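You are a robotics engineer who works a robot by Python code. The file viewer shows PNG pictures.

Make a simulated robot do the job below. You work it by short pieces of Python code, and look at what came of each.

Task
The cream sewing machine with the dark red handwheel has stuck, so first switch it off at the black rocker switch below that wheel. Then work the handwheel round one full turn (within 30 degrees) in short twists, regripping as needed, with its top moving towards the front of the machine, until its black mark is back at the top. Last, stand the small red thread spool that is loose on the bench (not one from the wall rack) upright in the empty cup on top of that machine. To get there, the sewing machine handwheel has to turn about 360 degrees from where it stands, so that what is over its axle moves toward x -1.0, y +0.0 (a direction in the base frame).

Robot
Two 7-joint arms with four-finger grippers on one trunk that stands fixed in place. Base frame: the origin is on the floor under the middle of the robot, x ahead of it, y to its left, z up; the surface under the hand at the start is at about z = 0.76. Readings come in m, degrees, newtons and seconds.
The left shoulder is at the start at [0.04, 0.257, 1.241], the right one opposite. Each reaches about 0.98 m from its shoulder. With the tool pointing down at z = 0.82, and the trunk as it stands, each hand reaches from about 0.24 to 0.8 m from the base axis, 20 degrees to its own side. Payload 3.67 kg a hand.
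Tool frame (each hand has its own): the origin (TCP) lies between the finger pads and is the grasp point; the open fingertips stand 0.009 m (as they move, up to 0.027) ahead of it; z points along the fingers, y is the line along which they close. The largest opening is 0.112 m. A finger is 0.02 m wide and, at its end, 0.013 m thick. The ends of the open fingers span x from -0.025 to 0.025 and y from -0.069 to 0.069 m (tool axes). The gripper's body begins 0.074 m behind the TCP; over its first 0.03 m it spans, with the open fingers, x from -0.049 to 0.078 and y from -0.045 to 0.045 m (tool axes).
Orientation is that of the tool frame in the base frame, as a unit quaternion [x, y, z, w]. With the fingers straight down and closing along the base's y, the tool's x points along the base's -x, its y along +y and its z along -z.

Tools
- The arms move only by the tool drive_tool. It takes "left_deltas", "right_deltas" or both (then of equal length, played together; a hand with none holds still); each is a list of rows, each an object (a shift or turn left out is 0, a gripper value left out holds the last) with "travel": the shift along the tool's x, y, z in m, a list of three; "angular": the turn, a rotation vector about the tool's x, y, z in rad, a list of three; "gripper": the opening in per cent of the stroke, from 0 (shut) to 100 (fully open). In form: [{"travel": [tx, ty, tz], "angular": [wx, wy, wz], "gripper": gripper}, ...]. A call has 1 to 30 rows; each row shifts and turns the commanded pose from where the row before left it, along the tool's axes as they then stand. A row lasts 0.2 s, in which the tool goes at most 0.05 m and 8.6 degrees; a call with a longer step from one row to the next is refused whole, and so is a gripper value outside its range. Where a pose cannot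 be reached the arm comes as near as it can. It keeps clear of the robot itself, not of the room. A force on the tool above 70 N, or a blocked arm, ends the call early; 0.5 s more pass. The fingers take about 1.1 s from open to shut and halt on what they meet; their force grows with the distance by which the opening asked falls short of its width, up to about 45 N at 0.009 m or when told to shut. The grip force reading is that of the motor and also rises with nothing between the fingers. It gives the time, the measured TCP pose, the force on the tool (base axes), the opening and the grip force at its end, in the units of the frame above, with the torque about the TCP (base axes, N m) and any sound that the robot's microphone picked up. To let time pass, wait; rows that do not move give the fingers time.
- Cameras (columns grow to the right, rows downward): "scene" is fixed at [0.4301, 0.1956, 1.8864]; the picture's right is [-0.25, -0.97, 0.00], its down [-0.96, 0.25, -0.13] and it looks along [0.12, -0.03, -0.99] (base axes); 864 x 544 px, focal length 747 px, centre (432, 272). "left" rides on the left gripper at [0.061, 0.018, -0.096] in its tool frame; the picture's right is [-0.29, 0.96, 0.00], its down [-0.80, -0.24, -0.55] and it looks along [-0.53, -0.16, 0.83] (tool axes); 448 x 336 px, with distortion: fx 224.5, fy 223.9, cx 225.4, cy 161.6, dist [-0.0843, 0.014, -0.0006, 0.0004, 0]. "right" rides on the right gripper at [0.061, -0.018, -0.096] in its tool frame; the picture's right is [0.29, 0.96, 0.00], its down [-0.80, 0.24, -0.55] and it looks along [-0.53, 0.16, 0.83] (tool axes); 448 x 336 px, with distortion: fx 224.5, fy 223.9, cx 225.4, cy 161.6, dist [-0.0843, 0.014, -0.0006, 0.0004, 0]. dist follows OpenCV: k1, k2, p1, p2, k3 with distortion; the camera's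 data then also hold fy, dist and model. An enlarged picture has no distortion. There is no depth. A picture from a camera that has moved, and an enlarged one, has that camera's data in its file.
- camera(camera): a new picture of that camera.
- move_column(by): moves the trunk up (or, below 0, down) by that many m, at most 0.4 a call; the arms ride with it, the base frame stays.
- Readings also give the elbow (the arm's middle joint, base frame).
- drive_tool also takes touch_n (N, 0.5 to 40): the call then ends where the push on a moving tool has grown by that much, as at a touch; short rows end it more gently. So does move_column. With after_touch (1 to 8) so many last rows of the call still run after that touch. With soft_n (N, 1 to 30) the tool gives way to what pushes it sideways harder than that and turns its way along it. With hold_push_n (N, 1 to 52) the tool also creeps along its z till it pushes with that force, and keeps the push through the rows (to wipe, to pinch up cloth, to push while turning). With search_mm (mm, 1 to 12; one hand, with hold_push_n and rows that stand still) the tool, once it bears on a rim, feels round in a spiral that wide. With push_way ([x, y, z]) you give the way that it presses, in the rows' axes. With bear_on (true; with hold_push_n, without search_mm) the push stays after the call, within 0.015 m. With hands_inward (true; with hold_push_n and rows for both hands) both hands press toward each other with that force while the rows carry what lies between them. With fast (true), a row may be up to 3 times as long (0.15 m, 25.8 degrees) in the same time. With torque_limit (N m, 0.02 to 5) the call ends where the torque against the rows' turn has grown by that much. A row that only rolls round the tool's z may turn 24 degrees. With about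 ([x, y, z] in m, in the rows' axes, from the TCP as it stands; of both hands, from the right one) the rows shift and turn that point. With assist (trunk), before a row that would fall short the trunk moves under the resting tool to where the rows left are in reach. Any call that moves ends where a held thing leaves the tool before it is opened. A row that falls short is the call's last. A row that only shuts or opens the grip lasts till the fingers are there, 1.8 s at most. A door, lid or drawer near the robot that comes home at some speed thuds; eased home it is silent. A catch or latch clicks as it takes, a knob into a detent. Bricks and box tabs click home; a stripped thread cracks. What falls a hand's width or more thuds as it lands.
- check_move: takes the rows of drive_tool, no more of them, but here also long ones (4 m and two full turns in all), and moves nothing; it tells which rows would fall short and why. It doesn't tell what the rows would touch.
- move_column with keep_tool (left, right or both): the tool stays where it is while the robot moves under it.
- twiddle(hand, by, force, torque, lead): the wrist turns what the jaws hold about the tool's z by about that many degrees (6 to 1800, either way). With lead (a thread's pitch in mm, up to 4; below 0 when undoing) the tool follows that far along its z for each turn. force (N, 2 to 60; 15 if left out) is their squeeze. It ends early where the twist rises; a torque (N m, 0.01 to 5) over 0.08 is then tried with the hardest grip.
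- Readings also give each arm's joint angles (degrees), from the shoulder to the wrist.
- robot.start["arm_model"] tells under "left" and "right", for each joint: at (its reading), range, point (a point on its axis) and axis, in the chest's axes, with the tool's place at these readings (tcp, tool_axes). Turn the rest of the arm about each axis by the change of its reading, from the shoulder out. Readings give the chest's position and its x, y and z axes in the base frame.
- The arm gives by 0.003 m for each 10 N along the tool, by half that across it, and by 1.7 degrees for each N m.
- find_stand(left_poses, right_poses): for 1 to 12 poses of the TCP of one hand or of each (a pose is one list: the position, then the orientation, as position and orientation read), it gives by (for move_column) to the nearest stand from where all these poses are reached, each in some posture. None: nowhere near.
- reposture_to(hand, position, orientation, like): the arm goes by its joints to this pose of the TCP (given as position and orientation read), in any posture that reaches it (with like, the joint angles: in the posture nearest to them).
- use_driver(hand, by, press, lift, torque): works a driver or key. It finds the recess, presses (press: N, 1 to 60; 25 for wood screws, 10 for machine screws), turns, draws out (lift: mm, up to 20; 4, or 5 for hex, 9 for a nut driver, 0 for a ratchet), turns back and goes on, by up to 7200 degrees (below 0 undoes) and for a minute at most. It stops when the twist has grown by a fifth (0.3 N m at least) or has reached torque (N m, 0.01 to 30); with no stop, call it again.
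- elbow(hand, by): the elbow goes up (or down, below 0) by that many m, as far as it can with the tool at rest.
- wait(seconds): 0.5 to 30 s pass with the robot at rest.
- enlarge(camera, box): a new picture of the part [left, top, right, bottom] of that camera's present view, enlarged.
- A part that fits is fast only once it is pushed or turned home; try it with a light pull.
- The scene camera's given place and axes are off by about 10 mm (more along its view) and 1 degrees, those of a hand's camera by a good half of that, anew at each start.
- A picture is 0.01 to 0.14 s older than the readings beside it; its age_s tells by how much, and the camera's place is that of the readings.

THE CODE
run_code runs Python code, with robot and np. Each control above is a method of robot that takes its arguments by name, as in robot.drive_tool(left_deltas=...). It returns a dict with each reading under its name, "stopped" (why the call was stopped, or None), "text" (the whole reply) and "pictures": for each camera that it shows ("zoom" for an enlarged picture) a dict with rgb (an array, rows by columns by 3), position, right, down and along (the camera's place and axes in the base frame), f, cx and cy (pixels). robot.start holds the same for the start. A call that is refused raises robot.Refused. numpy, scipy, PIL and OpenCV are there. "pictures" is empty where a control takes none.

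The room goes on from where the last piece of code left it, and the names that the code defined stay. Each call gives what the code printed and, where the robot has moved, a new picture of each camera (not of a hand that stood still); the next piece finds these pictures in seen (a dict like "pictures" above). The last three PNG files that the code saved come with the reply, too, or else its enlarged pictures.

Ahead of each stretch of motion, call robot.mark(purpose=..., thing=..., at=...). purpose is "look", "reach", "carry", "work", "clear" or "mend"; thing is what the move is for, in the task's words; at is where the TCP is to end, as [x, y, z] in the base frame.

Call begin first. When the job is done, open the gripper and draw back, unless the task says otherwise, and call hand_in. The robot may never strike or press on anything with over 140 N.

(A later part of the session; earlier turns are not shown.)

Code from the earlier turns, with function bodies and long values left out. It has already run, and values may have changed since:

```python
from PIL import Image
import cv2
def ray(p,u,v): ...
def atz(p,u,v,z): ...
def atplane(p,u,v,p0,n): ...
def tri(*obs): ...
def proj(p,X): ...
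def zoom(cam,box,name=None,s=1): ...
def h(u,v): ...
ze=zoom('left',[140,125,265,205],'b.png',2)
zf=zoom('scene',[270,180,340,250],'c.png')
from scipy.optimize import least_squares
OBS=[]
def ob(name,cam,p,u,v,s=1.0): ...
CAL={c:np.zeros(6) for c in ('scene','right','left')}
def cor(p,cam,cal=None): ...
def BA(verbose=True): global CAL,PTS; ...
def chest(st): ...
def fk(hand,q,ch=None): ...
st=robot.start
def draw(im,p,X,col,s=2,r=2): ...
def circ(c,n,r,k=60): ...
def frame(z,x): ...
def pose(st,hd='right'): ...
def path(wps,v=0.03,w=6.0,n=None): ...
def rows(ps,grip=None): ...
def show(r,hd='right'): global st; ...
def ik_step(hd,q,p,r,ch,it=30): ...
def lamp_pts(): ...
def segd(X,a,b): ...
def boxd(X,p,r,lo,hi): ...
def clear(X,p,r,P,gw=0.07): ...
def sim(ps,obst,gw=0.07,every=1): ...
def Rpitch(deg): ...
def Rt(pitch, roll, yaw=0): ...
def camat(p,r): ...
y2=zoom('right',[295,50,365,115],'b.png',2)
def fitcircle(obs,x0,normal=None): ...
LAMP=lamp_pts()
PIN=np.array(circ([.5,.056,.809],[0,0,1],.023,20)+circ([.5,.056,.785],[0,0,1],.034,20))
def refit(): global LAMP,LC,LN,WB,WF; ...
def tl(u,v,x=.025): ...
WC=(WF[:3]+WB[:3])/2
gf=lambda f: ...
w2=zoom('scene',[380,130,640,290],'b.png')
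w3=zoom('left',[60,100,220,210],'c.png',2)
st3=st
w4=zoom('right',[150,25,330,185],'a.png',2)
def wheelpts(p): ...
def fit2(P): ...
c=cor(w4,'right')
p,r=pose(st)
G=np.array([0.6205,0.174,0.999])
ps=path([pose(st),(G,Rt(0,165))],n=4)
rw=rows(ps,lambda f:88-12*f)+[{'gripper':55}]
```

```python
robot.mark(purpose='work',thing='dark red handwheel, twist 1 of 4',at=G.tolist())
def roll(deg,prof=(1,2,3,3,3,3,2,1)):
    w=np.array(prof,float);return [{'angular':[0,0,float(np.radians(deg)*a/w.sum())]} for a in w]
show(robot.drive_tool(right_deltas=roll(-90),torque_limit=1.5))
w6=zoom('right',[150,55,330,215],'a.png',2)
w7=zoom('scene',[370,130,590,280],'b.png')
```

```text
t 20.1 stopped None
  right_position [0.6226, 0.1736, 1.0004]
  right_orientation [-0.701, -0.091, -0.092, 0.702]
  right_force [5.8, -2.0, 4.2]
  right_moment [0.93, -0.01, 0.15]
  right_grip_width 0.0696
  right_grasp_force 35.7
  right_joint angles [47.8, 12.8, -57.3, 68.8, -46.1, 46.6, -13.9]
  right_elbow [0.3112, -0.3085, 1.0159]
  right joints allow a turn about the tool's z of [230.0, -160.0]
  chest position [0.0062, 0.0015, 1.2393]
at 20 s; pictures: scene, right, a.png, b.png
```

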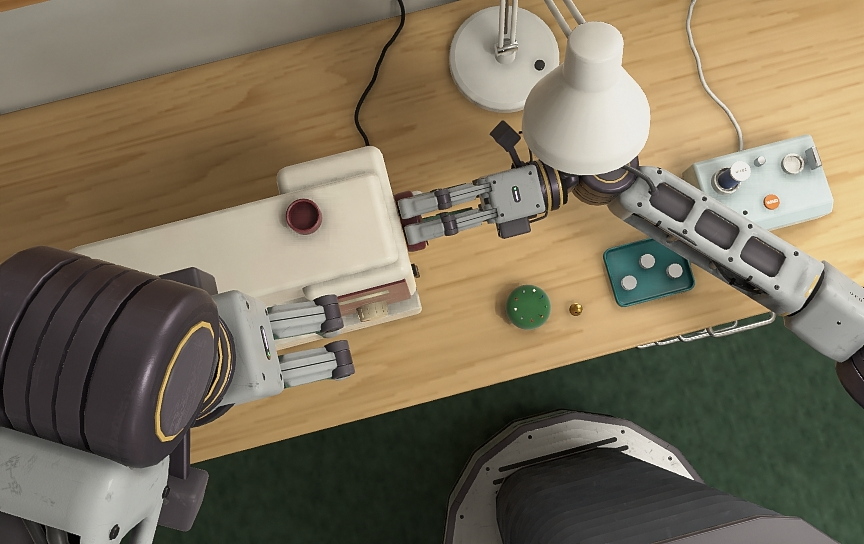

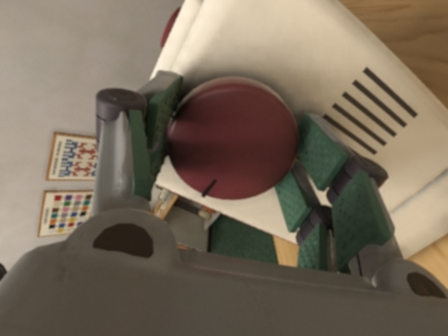

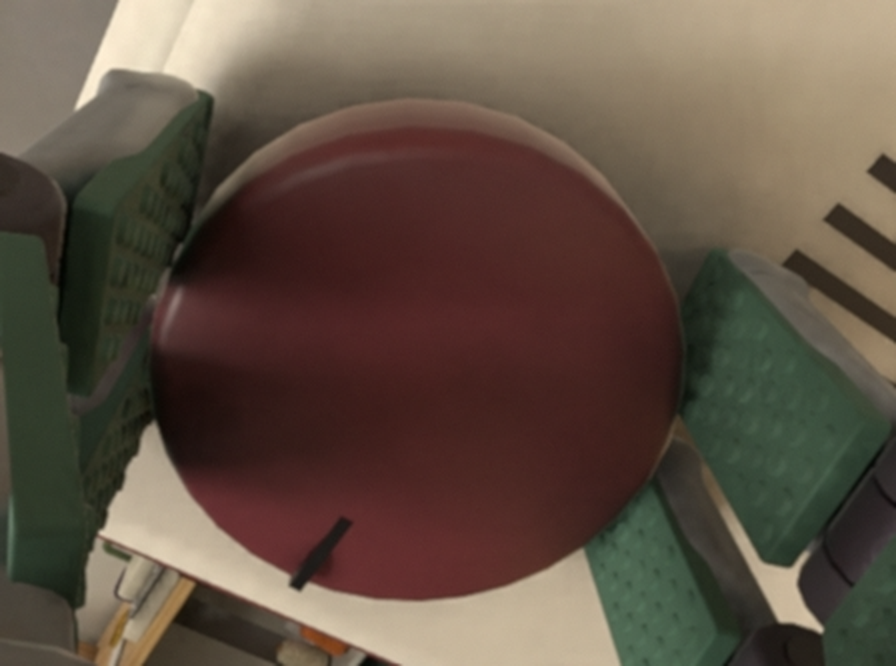

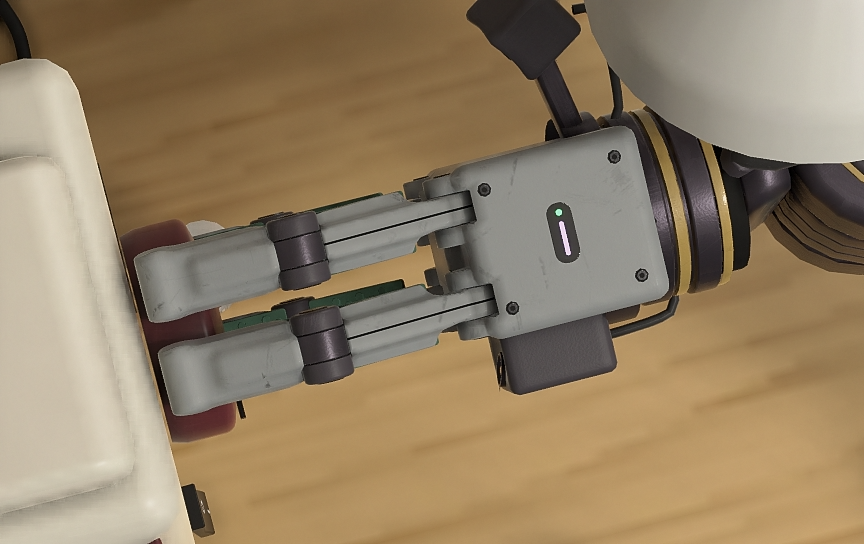

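```python
def markangle(name=None):
    z=zoom('right',[150,55,330,215],name,2);c=cor(z,'right')
    # unwrap the wheel's face and find the dark bar
    th=np.arange(0,360,1.);a=z['rgb'].astype(np.float32);vals=[]
    for t in th:
        s=[]
        for rr in (.020,.023,.026,.029):
            u=proj(c,[.6205-rr*np.sin(np.radians(t)),.1778,.999+rr*np.cos(np.radians(t))])
            px=cv2.getRectSubPix(a,(1,1),(float(u[0]),float(u[1])))[0,0];s.append(px[0]-px[1])
        vals.append(np.mean(s))
    v=np.array(vals);k=v-0.5*(np.roll(v,7)+np.roll(v,-7));k=sum(np.roll(k,i) for i in range(-2,3));return th[k.argmin()]
print('mark',markangle())
def stroke(i,deg=90):
    robot.mark(purpose='reach',thing='dark red handwheel (regrip)',at=G.tolist())
    r=robot.drive_tool(right_deltas=[{'gripper':76}]+roll(deg,(1,2,2,2,2,1))+[{'gripper':56}]);show(r)
    assert r['stopped'] is None and abs(r['right_grip_width']-.0696)<.003
    print('mark at regrip',markangle())
    robot.mark(purpose='work',thing=f'dark red handwheel, twist {i} of 4',at=G.tolist())
    r=robot.drive_tool(right_deltas=roll(-deg),torque_limit=1.5);show(r)
    print('mark',markangle('a.png'))
stroke(2)
```

```text
mark 95.0
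t 23.4 stopped None
  right_position [0.6211, 0.1716, 0.9987]
  right_orientation [0.562, -0.431, -0.428, -0.561]
  right_force [2.3, 0.9, 0.5]
  right_moment [-0.04, 0.0, 0.02]
  right_grip_width 0.0696
  right_grasp_force 30.7
  right_joint angles [56.5, 17.0, -72.4, 69.2, -26.1, 41.4, 66.5]
  right_elbow [0.3322, -0.3307, 1.0593]
  right joints allow a turn about the tool's z of [140.0, -250.0]
  chest position [0.0058, 0.0012, 1.2393]
mark at regrip 87.0
t 25.4 stopped None
  right_position [0.6214, 0.173, 1.0001]
  right_orientation [-0.7, -0.093, -0.095, 0.701]
  right_force [5.4, 0.1, 5.5]
  right_moment [0.36, -0.05, 0.08]
  right_grip_width 0.0696
  right_grasp_force 31.0
  right_joint angles [47.6, 12.6, -57.0, 68.8, -46.6, 46.9, -14.1]
  right_elbow [0.3095, -0.3073, 1.0169]
  right joints allow a turn about the tool's z of [230.0, -160.0]
  chest position [0.0059, 0.0012, 1.2395]
mark 182.0
at 25 s; pictures: scene, a.png
```

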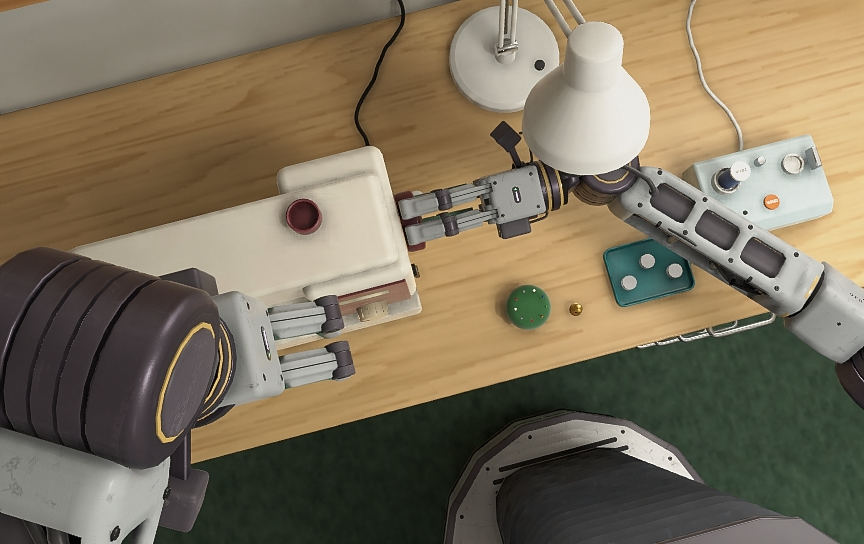

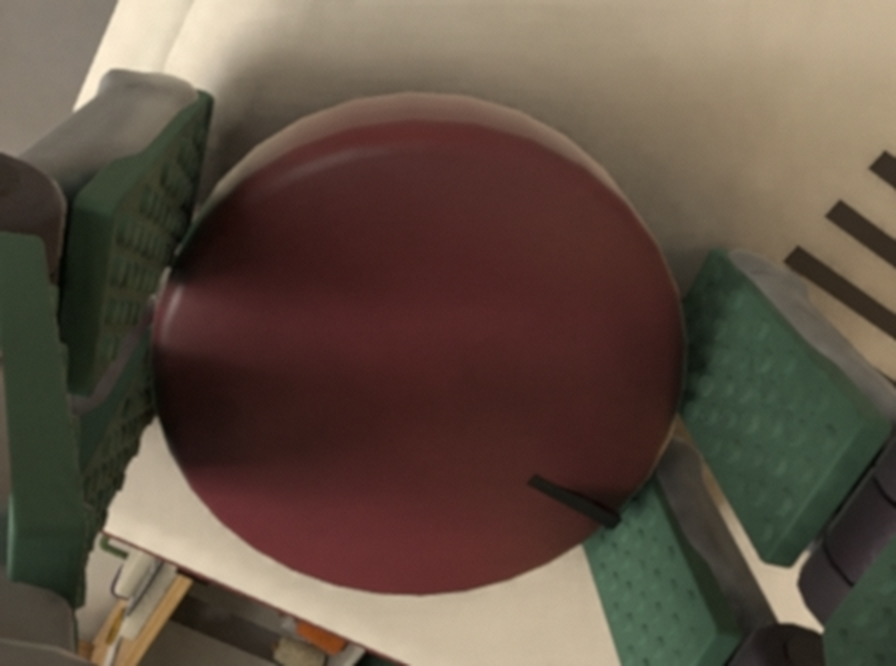

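```python
stroke(3)
assert st['stopped'] is None
import shutil; shutil.copy('a.png','b.png')
stroke(4)
w8=zoom('scene',[370,180,450,290],'c.png')
```

```text
t 28.8 stopped None
  right_position [0.6205, 0.174, 0.9991]
  right_orientation [0.561, -0.43, -0.431, -0.56]
  right_force [3.2, -0.1, 0.2]
  right_moment [-0.07, 0.06, 0.72]
  right_grip_width 0.0696
  right_grasp_force 31.1
  right_joint angles [56.3, 16.7, -72.0, 68.8, -26.3, 41.9, 66.7]
  right_elbow [0.3323, -0.3312, 1.0591]
  right joints allow a turn about the tool's z of [140.0, -250.0]
  chest position [0.0061, 0.0013, 1.2395]
mark at regrip 176.0
t 30.7 stopped None
  right_position [0.6217, 0.1735, 0.9996]
  right_orientation [0.701, 0.093, 0.094, -0.701]
  right_force [4.2, 2.6, 5.3]
  right_moment [-0.32, 0.04, -0.29]
  right_grip_width 0.0696
  right_grasp_force 30.8
  right_joint angles [47.5, 12.6, -56.8, 68.9, -46.8, 46.9, -13.8]
  right_elbow [0.3084, -0.3065, 1.0172]
  right joints allow a turn about the tool's z of [230.0, -160.0]
  chest position [0.0061, 0.0016, 1.2395]
mark 267.0
t 34.0 stopped None
  right_position [0.6199, 0.1734, 0.9989]
  right_orientation [0.561, -0.431, -0.432, -0.56]
  right_force [-1.3, -0.5, 0.5]
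  right_moment [0.03, -0.01, -0.97]
  right_grip_width 0.0696
  right_grasp_force 31.2
  right_joint angles [56.2, 16.7, -71.8, 68.7, -26.6, 42.1, 67.0]
  right_elbow [0.3314, -0.3286, 1.0576]
  right joints allow a turn about the tool's z of [140.0, -250.0]
  chest position [0.006, 0.0013, 1.2395]
mark at regrip 276.0
t 36.0 stopped None
  right_position [0.6224, 0.1723, 1.0005]
  right_orientation [-0.701, -0.094, -0.094, 0.701]
  right_force [6.2, 1.8, 4.1]
  right_moment [-0.03, 0.05, -0.13]
  right_grip_width 0.0696
  right_grasp_force 30.8
  right_joint angles [47.4, 12.5, -56.6, 68.9, -47.1, 47.0, -13.7]
  right_elbow [0.3075, -0.3055, 1.0167]
  right joints allow a turn about the tool's z of [230.0, -160.0]
  chest position [0.0062, 0.0016, 1.2395]
mark 4.0
at 36 s; pictures: scene, b.png, a.png, c.png
```

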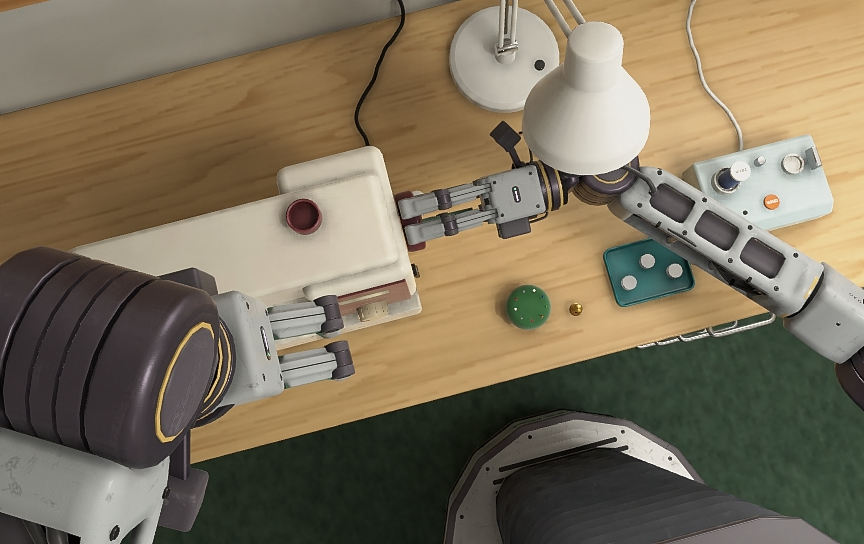

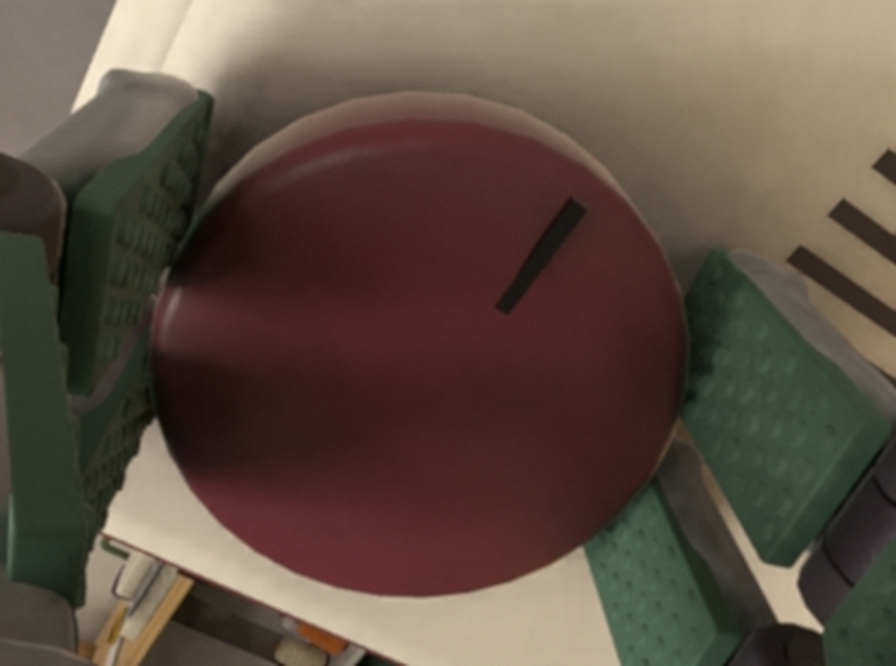

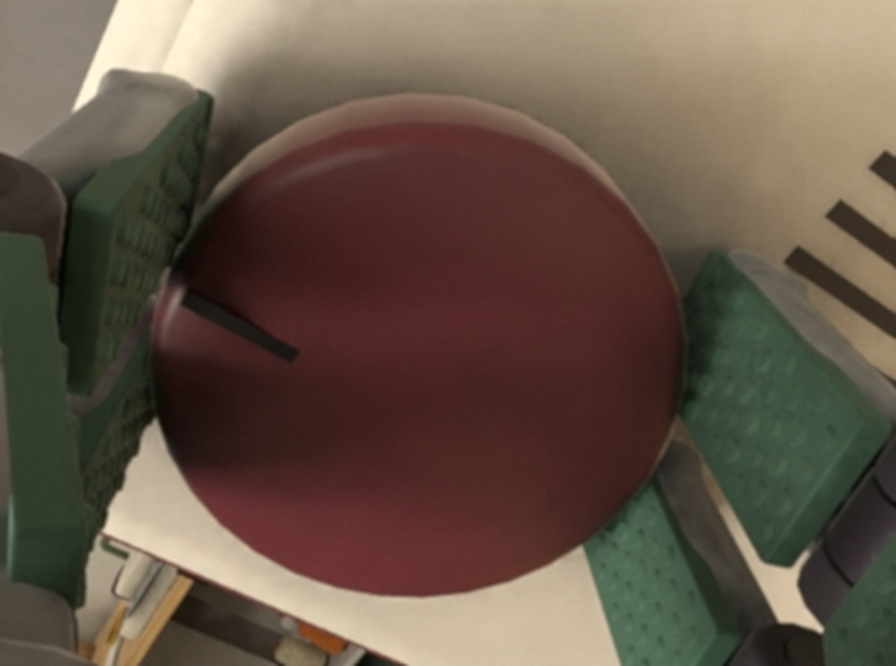

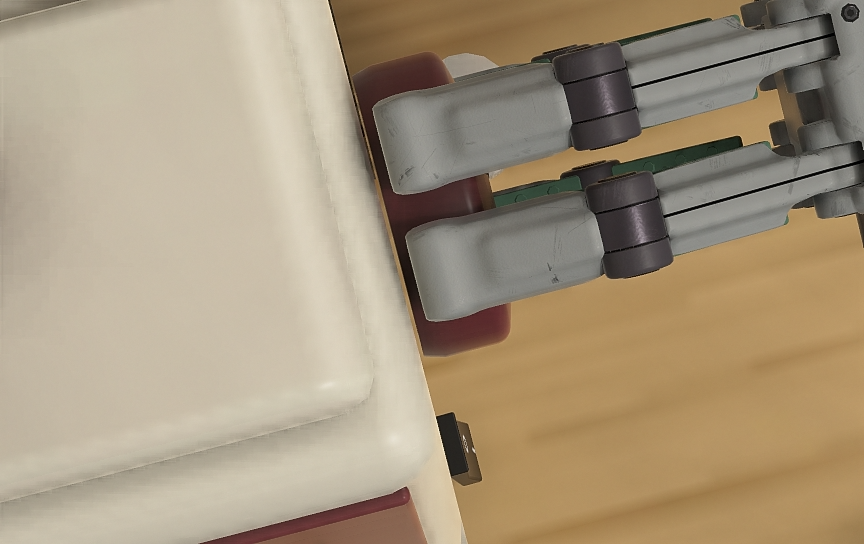

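```python
s=cor(zf,'scene');l=cor(ze,'left');C=PTS['cup']
d=(C-s['position'])@s['along'];print('cup outer',270*d/s['f'],'inner',226*d/s['f'],'chamfer',247*d/s['f'])
im=zf['rgb'].copy();im2=cv2.resize(ze['rgb'],None,fx=4,fy=4,interpolation=cv2.INTER_CUBIC)
for dz,col in [(0,(0,255,0)),(-.018,(255,255,0)),(-.022,(0,255,255))]:
    for X in circ(C+[0,0,dz],[0,0,1],135*d/s['f']): draw(im,s,X,col,1,1);draw(im2,l,X,col,4,1)
    for X in circ(C+[0,0,dz],[0,0,1],113*d/s['f']): draw(im,s,X,col,1,1);draw(im2,l,X,col,4,1)
g=lambda a:(255*(a/255.)**.6).astype(np.uint8)
Image.fromarray(g(im[100:480,230:630])).resize((800,760)).save('a.png');Image.fromarray(g(im2[280:630,1250:1620])).resize((740,700)).save('b.png')
c=cor(y2,'right');T=PTS['spool']
print('spool top',fit2(np.array([atz(c,*h(*q),T[2]) for q in [(578,457),(625,505),(565,580),(511,525),(530,474),(606,560)]])[:,:2]))
im=cv2.resize(y2['rgb'],None,fx=2,fy=2,interpolation=cv2.INTER_CUBIC)
for dz,col in [(0,(0,255,0)),(-.055,(255,255,0))]:
    for X in circ(T+[0,0,dz],[0,0,1],.013): draw(im,c,X,col,2,1)
for x in np.arange(.5,.74,.004):
    draw(im,c,[x,.2025,.757],(255,0,0),2,1);draw(im,c,[x,.2025,.835],(0,0,255),2,1)
Image.fromarray(im).save('c.png')
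```

```text
cup outer 0.03793199954588918 inner 0.031750488508781316 chamfer 0.03470075514012825
spool top (array([0.6893, 0.1711]), np.float64(0.014576028975106403))
at 36 s; pictures: a.png, b.png, c.png
```

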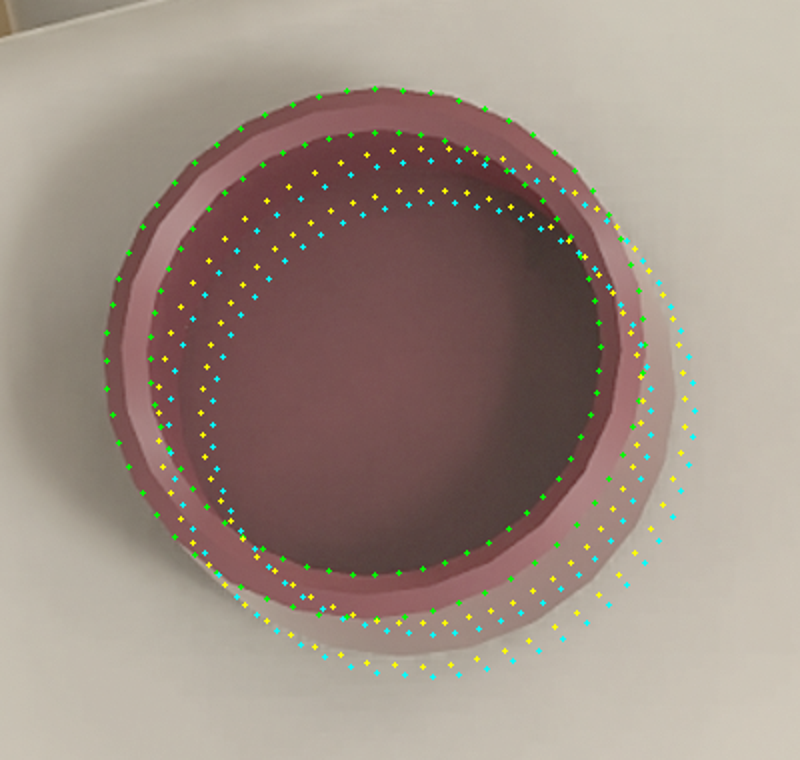

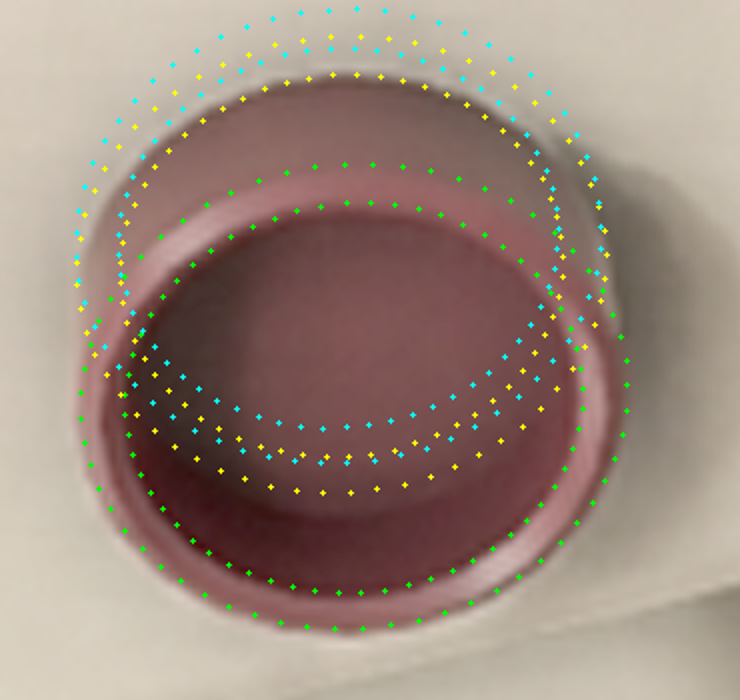

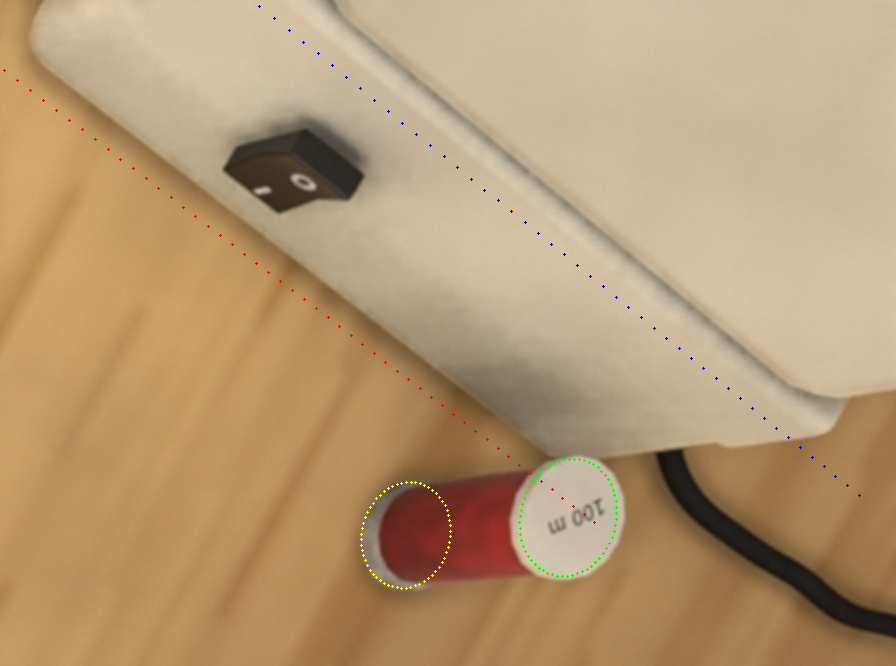

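```python
def clear(X,p,r,P,gw=0.07):
    return dict(fore=segd(X,P[5],P[3])-0.05,hand=min(boxd(X,p,r,[-.03,-.04,-.18],[.03,.04,-.074]),boxd(X,p,r,[-.05,-.02,-.125],[0,.02,-.08])),cam=boxd(X,p,r,[.03,-.038,-.127],[.088,0,-.085]),fing=boxd(X,p,r,[-.025,-gw,-.074],[.025,gw,.027]))
def sim(ps,obst,gw=0.07,every=1,q=None):
    q=st['right_joint angles'] if q is None else q;ch=chest(st)
    for i,(p,r) in enumerate(ps):
        q=ik_step('right',q,p,r,ch);t,T,P,A=fk('right',q,ch)
        if i%every==0 or i==len(ps)-1:
            cs=[min(clear(X,p,r,P,gw(i/(len(ps)-1)) if callable(gw) else gw).items(),key=lambda a:a[1]) for X in obst]
            print(i,p.round(3),q.round(0).astype(int),'elb',P[3].round(2),' '.join('%s %.3f'%a for a in cs))
    return q
def boxpts(lo,hi,s=.008):
    g=np.stack(np.meshgrid(*[np.linspace(a,b,max(2,int((b-a)/s))) for a,b in zip(lo,hi)]),-1).reshape(-1,3)
    return g[(np.isclose(g,lo)|np.isclose(g,hi)).any(1)]
MACH=np.vstack([boxpts([.525,.2025,.76],[.72,.6,.84]),boxpts([.54,.2025,.84],[.715,.32,1.062]),boxpts([.575,.32,.95],[.68,.58,1.062]),boxpts([.51,.22,.89],[.54,.28,.96])]+[np.array(circ([.6205,y,.999],[0,1,0],rr)) for y,rr in[(.177,.01),(.177,.022),(.177,.033),(.182,.036),(.192,.036)]])
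WIND=np.vstack([boxpts([.52,-.42,.76],[.64,-.23,.82]),boxpts([.588,-.28,.82],[.618,-.25,.876])])
Rg=Rt(10,0,15);T=PTS['spool'];Gs=T-Rg.apply([.0005,0,.014]);ap=np.array([np.sin(np.radians(15)),np.cos(np.radians(15)),0])
pre=Gs-0.04*ap+[0,0,.004];print(Gs,pre)
p0=(G.copy(),Rt(0,75))
ps=path([p0,(np.array([.619,.143,.997]),Rt(0,75)),(np.array([.62,.133,.945]),Rt(2,68,3)),(np.array([.645,.12,.865]),Rt(7,33,10)),(pre,Rg)],v=0.025,w=7)
gf=lambda f:float(np.interp(f,[0,.35,.8,1],[76,76,42,42]))
q=sim(ps+[(Gs,Rg)],[LAMP,MACH,PIN,WIND],gw=lambda f:gf(f)*.00056+.013)
rw=rows(ps,gf)
print(len(rw),max(np.degrees(np.linalg.norm(r['angular'])) for r in rw))
print([ (Rt(0,75).inv()*r).as_rotvec(degrees=True).round(1) for p,r in ps[:8]])
print(robot.check_move(right_deltas=rows(ps+[(Gs,Rg)]))['text'])
```

```text
[0.6856 0.1578 0.814 ] [0.6753 0.1192 0.818 ]
0 [0.62  0.174 0.999] [ 47  12 -57  67 -47  47 -14] elb [ 0.31 -0.3   1.02] cam 0.016 fing 0.000 fing 0.162 fore 0.138
1 [0.62  0.164 0.999] [ 47  13 -56  68 -47  48 -14] elb [ 0.31 -0.31  1.02] cam 0.014 fing 0.000 fing 0.159 fore 0.133
2 [0.619 0.147 0.998] [ 46  15 -56  70 -46  49 -14] elb [ 0.3  -0.32  1.01] cam 0.015 fing 0.003 fing 0.156 fore 0.124
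3 [0.619 0.139 0.988] [ 45  16 -55  70 -47  49 -16] elb [ 0.3  -0.33  1.01] cam 0.023 fing 0.011 fing 0.147 fore 0.116
4 [0.62  0.135 0.959] [ 43  16 -55  69 -48  48 -21] elb [ 0.29 -0.33  1.  ] cam 0.046 fing 0.013 fing 0.128 fore 0.103
5 [0.621 0.132 0.938] [ 42  15 -55  68 -49  47 -26] elb [ 0.29 -0.32  0.99] cam 0.062 fing 0.014 hand 0.108 fore 0.095
6 [0.623 0.128 0.92 ] [ 40  15 -54  67 -51  46 -32] elb [ 0.28 -0.32  0.99] cam 0.073 fing 0.017 hand 0.096 fore 0.090
7 [0.628 0.125 0.905] [ 39  14 -53  66 -52  46 -39] elb [ 0.28 -0.32  0.99] cam 0.083 fing 0.020 hand 0.088 fore 0.085
8 [0.633 0.123 0.89 ] [ 39  13 -52  64 -54  46 -47] elb [ 0.27 -0.31  0.98] cam 0.093 fing 0.032 hand 0.084 fore 0.081
9 [0.639 0.121 0.877] [ 38  12 -51  62 -55  46 -54] elb [ 0.27 -0.31  0.98] cam 0.103 fing 0.046 hand 0.077 fore 0.077
10 [0.645 0.12  0.865] [ 38  11 -50  60 -56  46 -62] elb [ 0.27 -0.3   0.98] cam 0.113 fing 0.046 hand 0.074 fore 0.072
11 [0.65  0.12  0.854] [ 38  10 -49  58 -58  45 -70] elb [ 0.27 -0.29  0.98] cam 0.124 fing 0.046 hand 0.075 fore 0.069
12 [0.656 0.12  0.844] [ 38   9 -48  55 -59  45 -77] elb [ 0.27 -0.29  0.98] cam 0.133 fing 0.045 hand 0.077 fore 0.066
13 [0.662 0.119 0.834] [ 38   7 -47  53 -60  45 -84] elb [ 0.27 -0.28  0.98] cam 0.139 fing 0.045 hand 0.078 fore 0.065
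14 [0.669 0.119 0.825] [ 38   6 -46  50 -60  45 -92] elb [ 0.28 -0.27  0.98] cam 0.147 fing 0.045 hand 0.078 fore 0.064
15 [0.673 0.119 0.82 ] [ 38   5 -45  49 -61  45 -97] elb [ 0.28 -0.26  0.98] cam 0.152 fing 0.044 hand 0.080 fore 0.063
16 [0.675 0.119 0.818] [ 38   5 -45  48 -61  45 -99] elb [ 0.28 -0.26  0.98] cam 0.154 fing 0.044 hand 0.082 fore 0.063
17 [0.686 0.158 0.814] [  42   -3  -44   37  -60   46 -104] elb [ 0.29 -0.22  1.  ] cam 0.155 fing 0.006 hand 0.082 fore 0.095
16 7.067604871141376
[array([0., 0., 0.]), array([ 0. , -0. ,  0.1]), array([ 0.1, -0.1,  0.2]), array([-0.5,  0.4, -1.1]), array([-1.9,  1.5, -4.3]), array([-3.5,  2.6, -9. ]), array([ -5.2,   3.5, -14.6]), array([ -6.9,   4. , -20.8])]
every row is in reach
at 36 s; pictures: scene
```

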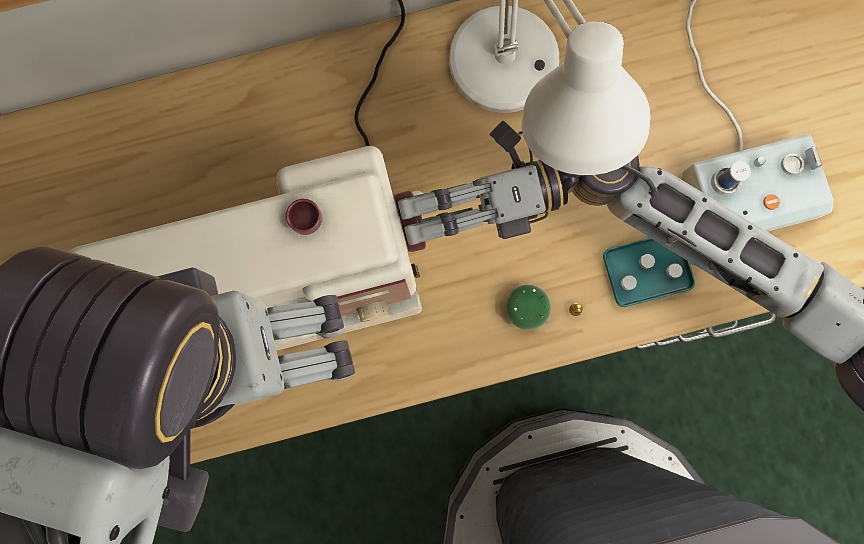

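```python
B=G+[-.011,-.032,-.003]
robot.mark(purpose='clear',thing='dark red handwheel',at=B.tolist())
r_=robot.drive_tool(right_deltas=[{'gripper':76}]+rows(path([p0,(B,Rt(0,75))],n=3)));show(r_)
assert r_['stopped'] is None and np.linalg.norm(r_['right_force'])<4
w8=zoom('scene',[370,180,450,290],'c.png')
robot.mark(purpose='reach',thing='small red thread spool',at=Gs.tolist())
ps=path([pose(st),(np.array([.615,.133,.945]),Rt(2,64,3)),(np.array([.645,.12,.865]),Rt(7,30,10)),(pre,Rg)],v=0.025,w=7)
gf=lambda f:float(np.interp(f,[0,.25,.75,1],[76,76,42,42]))
show(robot.drive_tool(right_deltas=rows(ps,gf)))
v1=zoom('right',[160,50,340,185],'a.png',2)
v2=zoom('scene',[385,140,545,260],'b.png')
```

```text
t 38.3 stopped None
  right_position [0.6086, 0.1432, 0.9953]
  right_orientation [0.702, 0.093, 0.093, -0.7]
  right_force [-0.7, -0.8, -0.6]
  right_moment [-0.03, -0.03, -0.01]
  right_grip_width 0.0855
  right_grasp_force 0.1
  right_joint angles [44.9, 17.6, -56.0, 74.5, -46.8, 47.0, -13.1]
  right_elbow [0.2959, -0.338, 1.0088]
  right joints allow a turn about the tool's z of [240.0, -160.0]
  chest position [0.0056, 0.0011, 1.2395]
t 41.7 stopped None
  right_position [0.6747, 0.1184, 0.8157]
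  right_orientation [0.606, 0.466, 0.51, -0.394]
  right_force [0.1, 1.6, -1.1]
  right_moment [0.03, -0.01, 0.0]
  right_grip_width 0.0465
  right_grasp_force 0.2
  right_joint angles [37.8, 5.2, -45.0, 49.0, -60.8, 45.4, -99.2]
  right_elbow [0.2724, -0.2675, 0.9782]
  right joints allow a turn about the tool's z of [300.0, -70.0]
  chest position [0.0055, 0.0013, 1.2395]
at 42 s; pictures: scene, right, c.png, a.png, b.png
```

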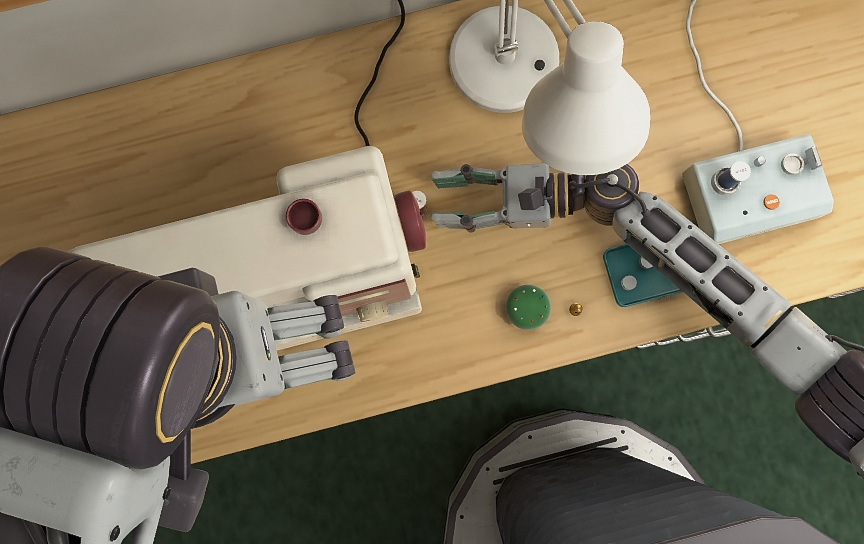

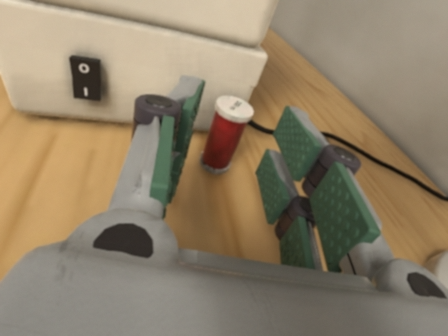

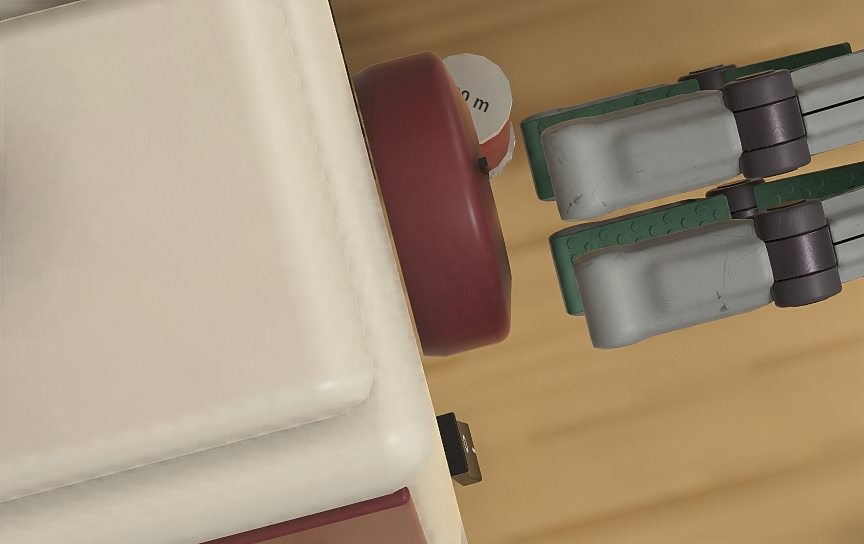

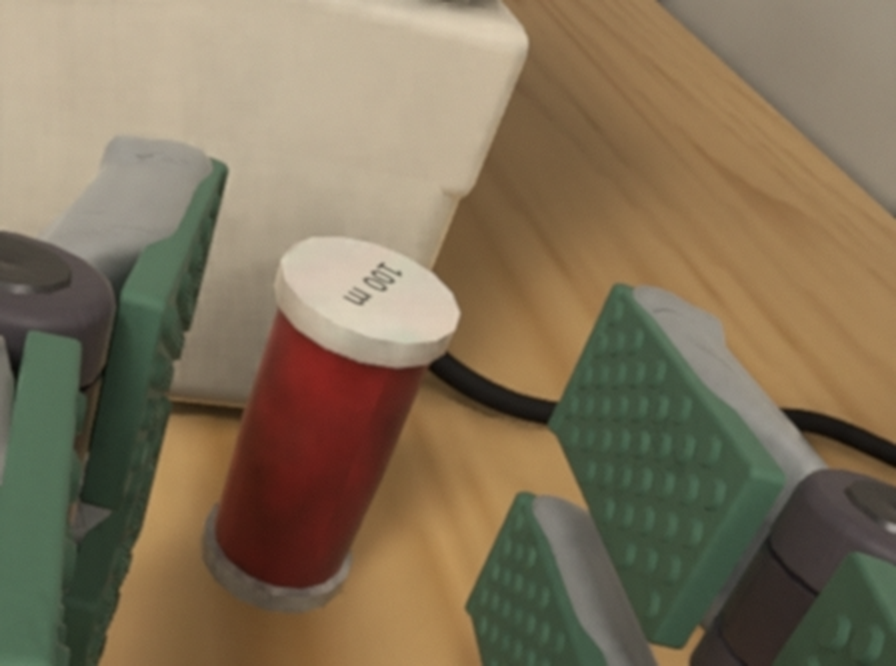

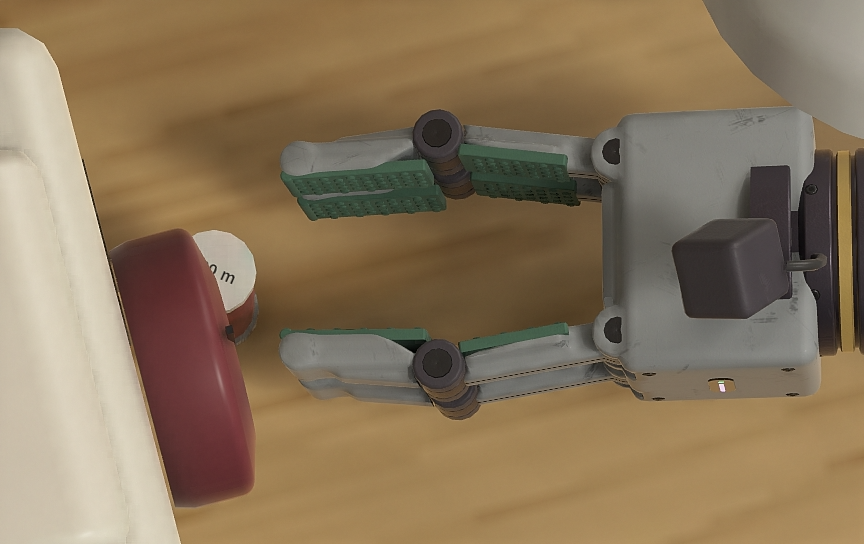

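```python
S4=dict(seen);st4=st
p,r=pose(st)
KN=[]
def kn(cam,pic,uv,Xt,s_=None,sig=.0006):
    p,r=pose(s_ or st);KN.append((cam,pic,np.array(uv,float),p+r.apply(Xt),sig))
for uv,X in [((616,287),[.025,.024,.027]),((551,424),[.005,.024,.027]),((518,494),[-.005,.024,.027]),((467,607),[-.025,.024,.027]),((227,166),[.025,-.024,.027])]:
    kn('right',v1,h(*uv),X,sig=.001)
kn('scene',v2,(281,175),[.025,.025,.027],sig=.001);kn('scene',v2,(280,331),[.025,-.025,.027],sig=.001);kn('scene',v2,(308,220),[-.025,.024,.027],sig=.001)
kn('scene',w2,((404+442)/2,(146+302)/2),[-.026,0,-.0755],st3,.001);kn('left',w3,h((486+432)/2,(402+280)/2),[-.026,0,-.0755],st3,.0015)
for cam,pic,uv,X,sg in KN: print(cam,(proj(cor(pic,cam),X)-uv)/pic['f']*np.linalg.norm(X-pic['position'])*1000)
top=[(281,262),(300,241),(330,237),(372,242),(420,262),(450,291),(459,318),(445,336),(410,343),(365,336),(322,318),(292,293)]
cc,rr=fit2(np.array([atz(cor(v1,'right'),*h(*q),.812) for q in top])[:,:2]);print(cc,rr)
ob('spool','right',v1,*proj(cor(v1,'right'),[*cc,.812]),2)
def BA(verbose=True):
    global CAL,PTS
    names=[n for n in dict.fromkeys(o[0] for o in OBS) if sum(o[0]==n for o in OBS)>1]
    X0=[tri(*[(o[2],o[3],o[4]) for o in OBS if o[0]==n])[0] for n in names]
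    cams=['scene','right','left']
    sig={'scene':np.array([.006,.006,.012,.011,.011,.011]),'right':np.array([.0035,.0035,.006,.006,.006,.006])}; sig['left']=sig['right']
    def f(x):
        cal={c:x[6*i:6*i+6] for i,c in enumerate(cams)}
        P=dict(zip(names,x[18:].reshape(-1,3)))
        r=[cal[c]/sig[c] for c in cams]
        for n,c,p,u,v,s in OBS:
            if n in P: r.append((proj(cor(p,c,cal),P[n])-[u,v])/np.hypot(s,p['f']*(0.0004 if c=='scene' else 0.0012)))
        for c,p,uv,X,sg in KN: r.append((proj(cor(p,c,cal),X)-uv)/p['f']*np.linalg.norm(X-p['position'])/sg)
        return np.concatenate(r)
    s=least_squares(f,np.concatenate([np.zeros(18)]+X0),x_scale=0.01)
    C=np.linalg.inv(s.jac.T@s.jac); sd=np.sqrt(np.diag(C))
    CAL={c:s.x[6*i:6*i+6] for i,c in enumerate(cams)}
    PTS=dict(zip(names,s.x[18:].reshape(-1,3)))
    print('cost',2*s.cost,len(s.fun)-len(s.x),'max',abs(s.fun).max()); print(CAL)
    for i,n in enumerate(names):
        if n in('spool','cup','mark','O'): print(n,PTS[n],sd[18+3*i:21+3*i])
BA()
T=PTS['spool'];c=cor(v1,'right')
print('top',fit2(np.array([atz(c,*h(*q),T[2]) for q in top])[:,:2]))
bot=[(206,525),(204,555),(225,588),(260,608),(295,613),(328,602),(348,575)]
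for z in (.755,.758,.761): print(z,fit2(np.array([atz(c,*h(*q),z) for q in bot])[:,:2]),atz(c,*h(200,404),z+.003))
print('in tool',r.inv().apply(T-p))
```

```text
right [-1.7223  0.9536]
right [-1.8396  1.6018]
right [-1.3464  0.6771]
right [-1.6029  0.7249]
right [-1.3269  1.3085]
scene [2.8696 1.4919]
scene [2.8493 1.441 ]
scene [3.1359 0.6584]
scene [0.4172 2.6736]
left [-1.0643 -1.1774]
[0.6922 0.1771] 0.014504707452742434
cost 27.46620556056343 76 max 1.8301476264285845
{'scene': array([-0.0071, -0.0021,  0.022 ,  0.0093, -0.0096,  0.0046]), 'right': array([-0.0056,  0.004 ,  0.0025,  0.0049,  0.0048,  0.0024]), 'left': array([-0.0032, -0.0003,  0.0013, -0.0089, -0.0053,  0.0036])}
cup [0.6401 0.3008 1.0744] [0.0015 0.0009 0.0033]
mark [0.6207 0.1757 1.0324] [0.0008 0.0007 0.0011]
spool [0.6875 0.1691 0.8148] [0.0006 0.0008 0.0009]
O [0.59   0.193  0.8124] [0.0004 0.0007 0.0007]
top (array([0.688 , 0.1693]), np.float64(0.013671664862931168))
0.755 (array([0.69  , 0.1735]), np.float64(0.013910297067757689)) [0.6801 0.213  0.758 ]
0.758 (array([0.6887, 0.1705]), np.float64(0.013594655037503773)) [0.679 0.209 0.761]
0.761 (array([0.6874, 0.1675]), np.float64(0.013279013007255442)) [0.6779 0.205  0.764 ]
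in tool [ 0.008  -0.0006  0.0517]
at 42 s; pictures: none, as the robot has not moved
```

```python
T=np.array([.6877,.1692,.8148]);Gs=T-Rg.apply([.002,0,.013]);print(Gs)
robot.mark(purpose='reach',thing='small red thread spool',at=Gs.tolist())
show(robot.drive_tool(right_deltas=rows(path([pose(st),(Gs,Rg)],n=6))))
p,r=pose(st);e=r.inv().apply(T-p);print('spool top in tool',e)
if st['stopped'] is None and abs(e[0]-.002)<.0025 and abs(e[1])<.002 and abs(e[2]-.013)<.003:
    show(robot.drive_tool(right_deltas=[{'gripper':30},{'gripper':16}]))
v3=zoom('right',[150,70,330,235],'a.png',2)
v4=zoom('scene',[385,140,545,260],'b.png')
```

```text
[0.6843 0.1565 0.8151]
t 43.7 stopped None
  right_position [0.6859, 0.1558, 0.8168]
  right_orientation [0.61, 0.465, 0.509, -0.391]
  right_force [0.1, 0.3, -0.3]
  right_moment [0.05, -0.03, 0.0]
  right_grip_width 0.0465
  right_grasp_force 0.0
  right_joint angles [41.0, -0.8, -45.1, 41.0, -60.8, 44.5, -101.3]
  right_elbow [0.2879, -0.2264, 0.987]
  right joints allow a turn about the tool's z of [290.0, -70.0]
  chest position [0.0058, 0.0017, 1.2395]
spool top in tool [ 0.0004 -0.0018  0.0135]
t 44.7 stopped None
  right_position [0.684, 0.1567, 0.8171]
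  right_orientation [0.609, 0.467, 0.509, -0.39]
  right_force [0.0, -1.1, 1.2]
  right_mean force [-0.08, -0.15, 0.7]
  right_moment [-0.01, 0.05, 0.01]
  right_grip_width 0.0267
  right_grasp_force 32.4
  right_joint angles [41.0, -0.8, -45.0, 41.1, -60.7, 44.5, -101.7]
  right_elbow [0.2847, -0.2288, 0.9922]
  right joints allow a turn about the tool's z of [290.0, -70.0]
  chest position [0.0055, 0.0016, 1.2395]
at 45 s; pictures: scene, right, a.png, b.png
```

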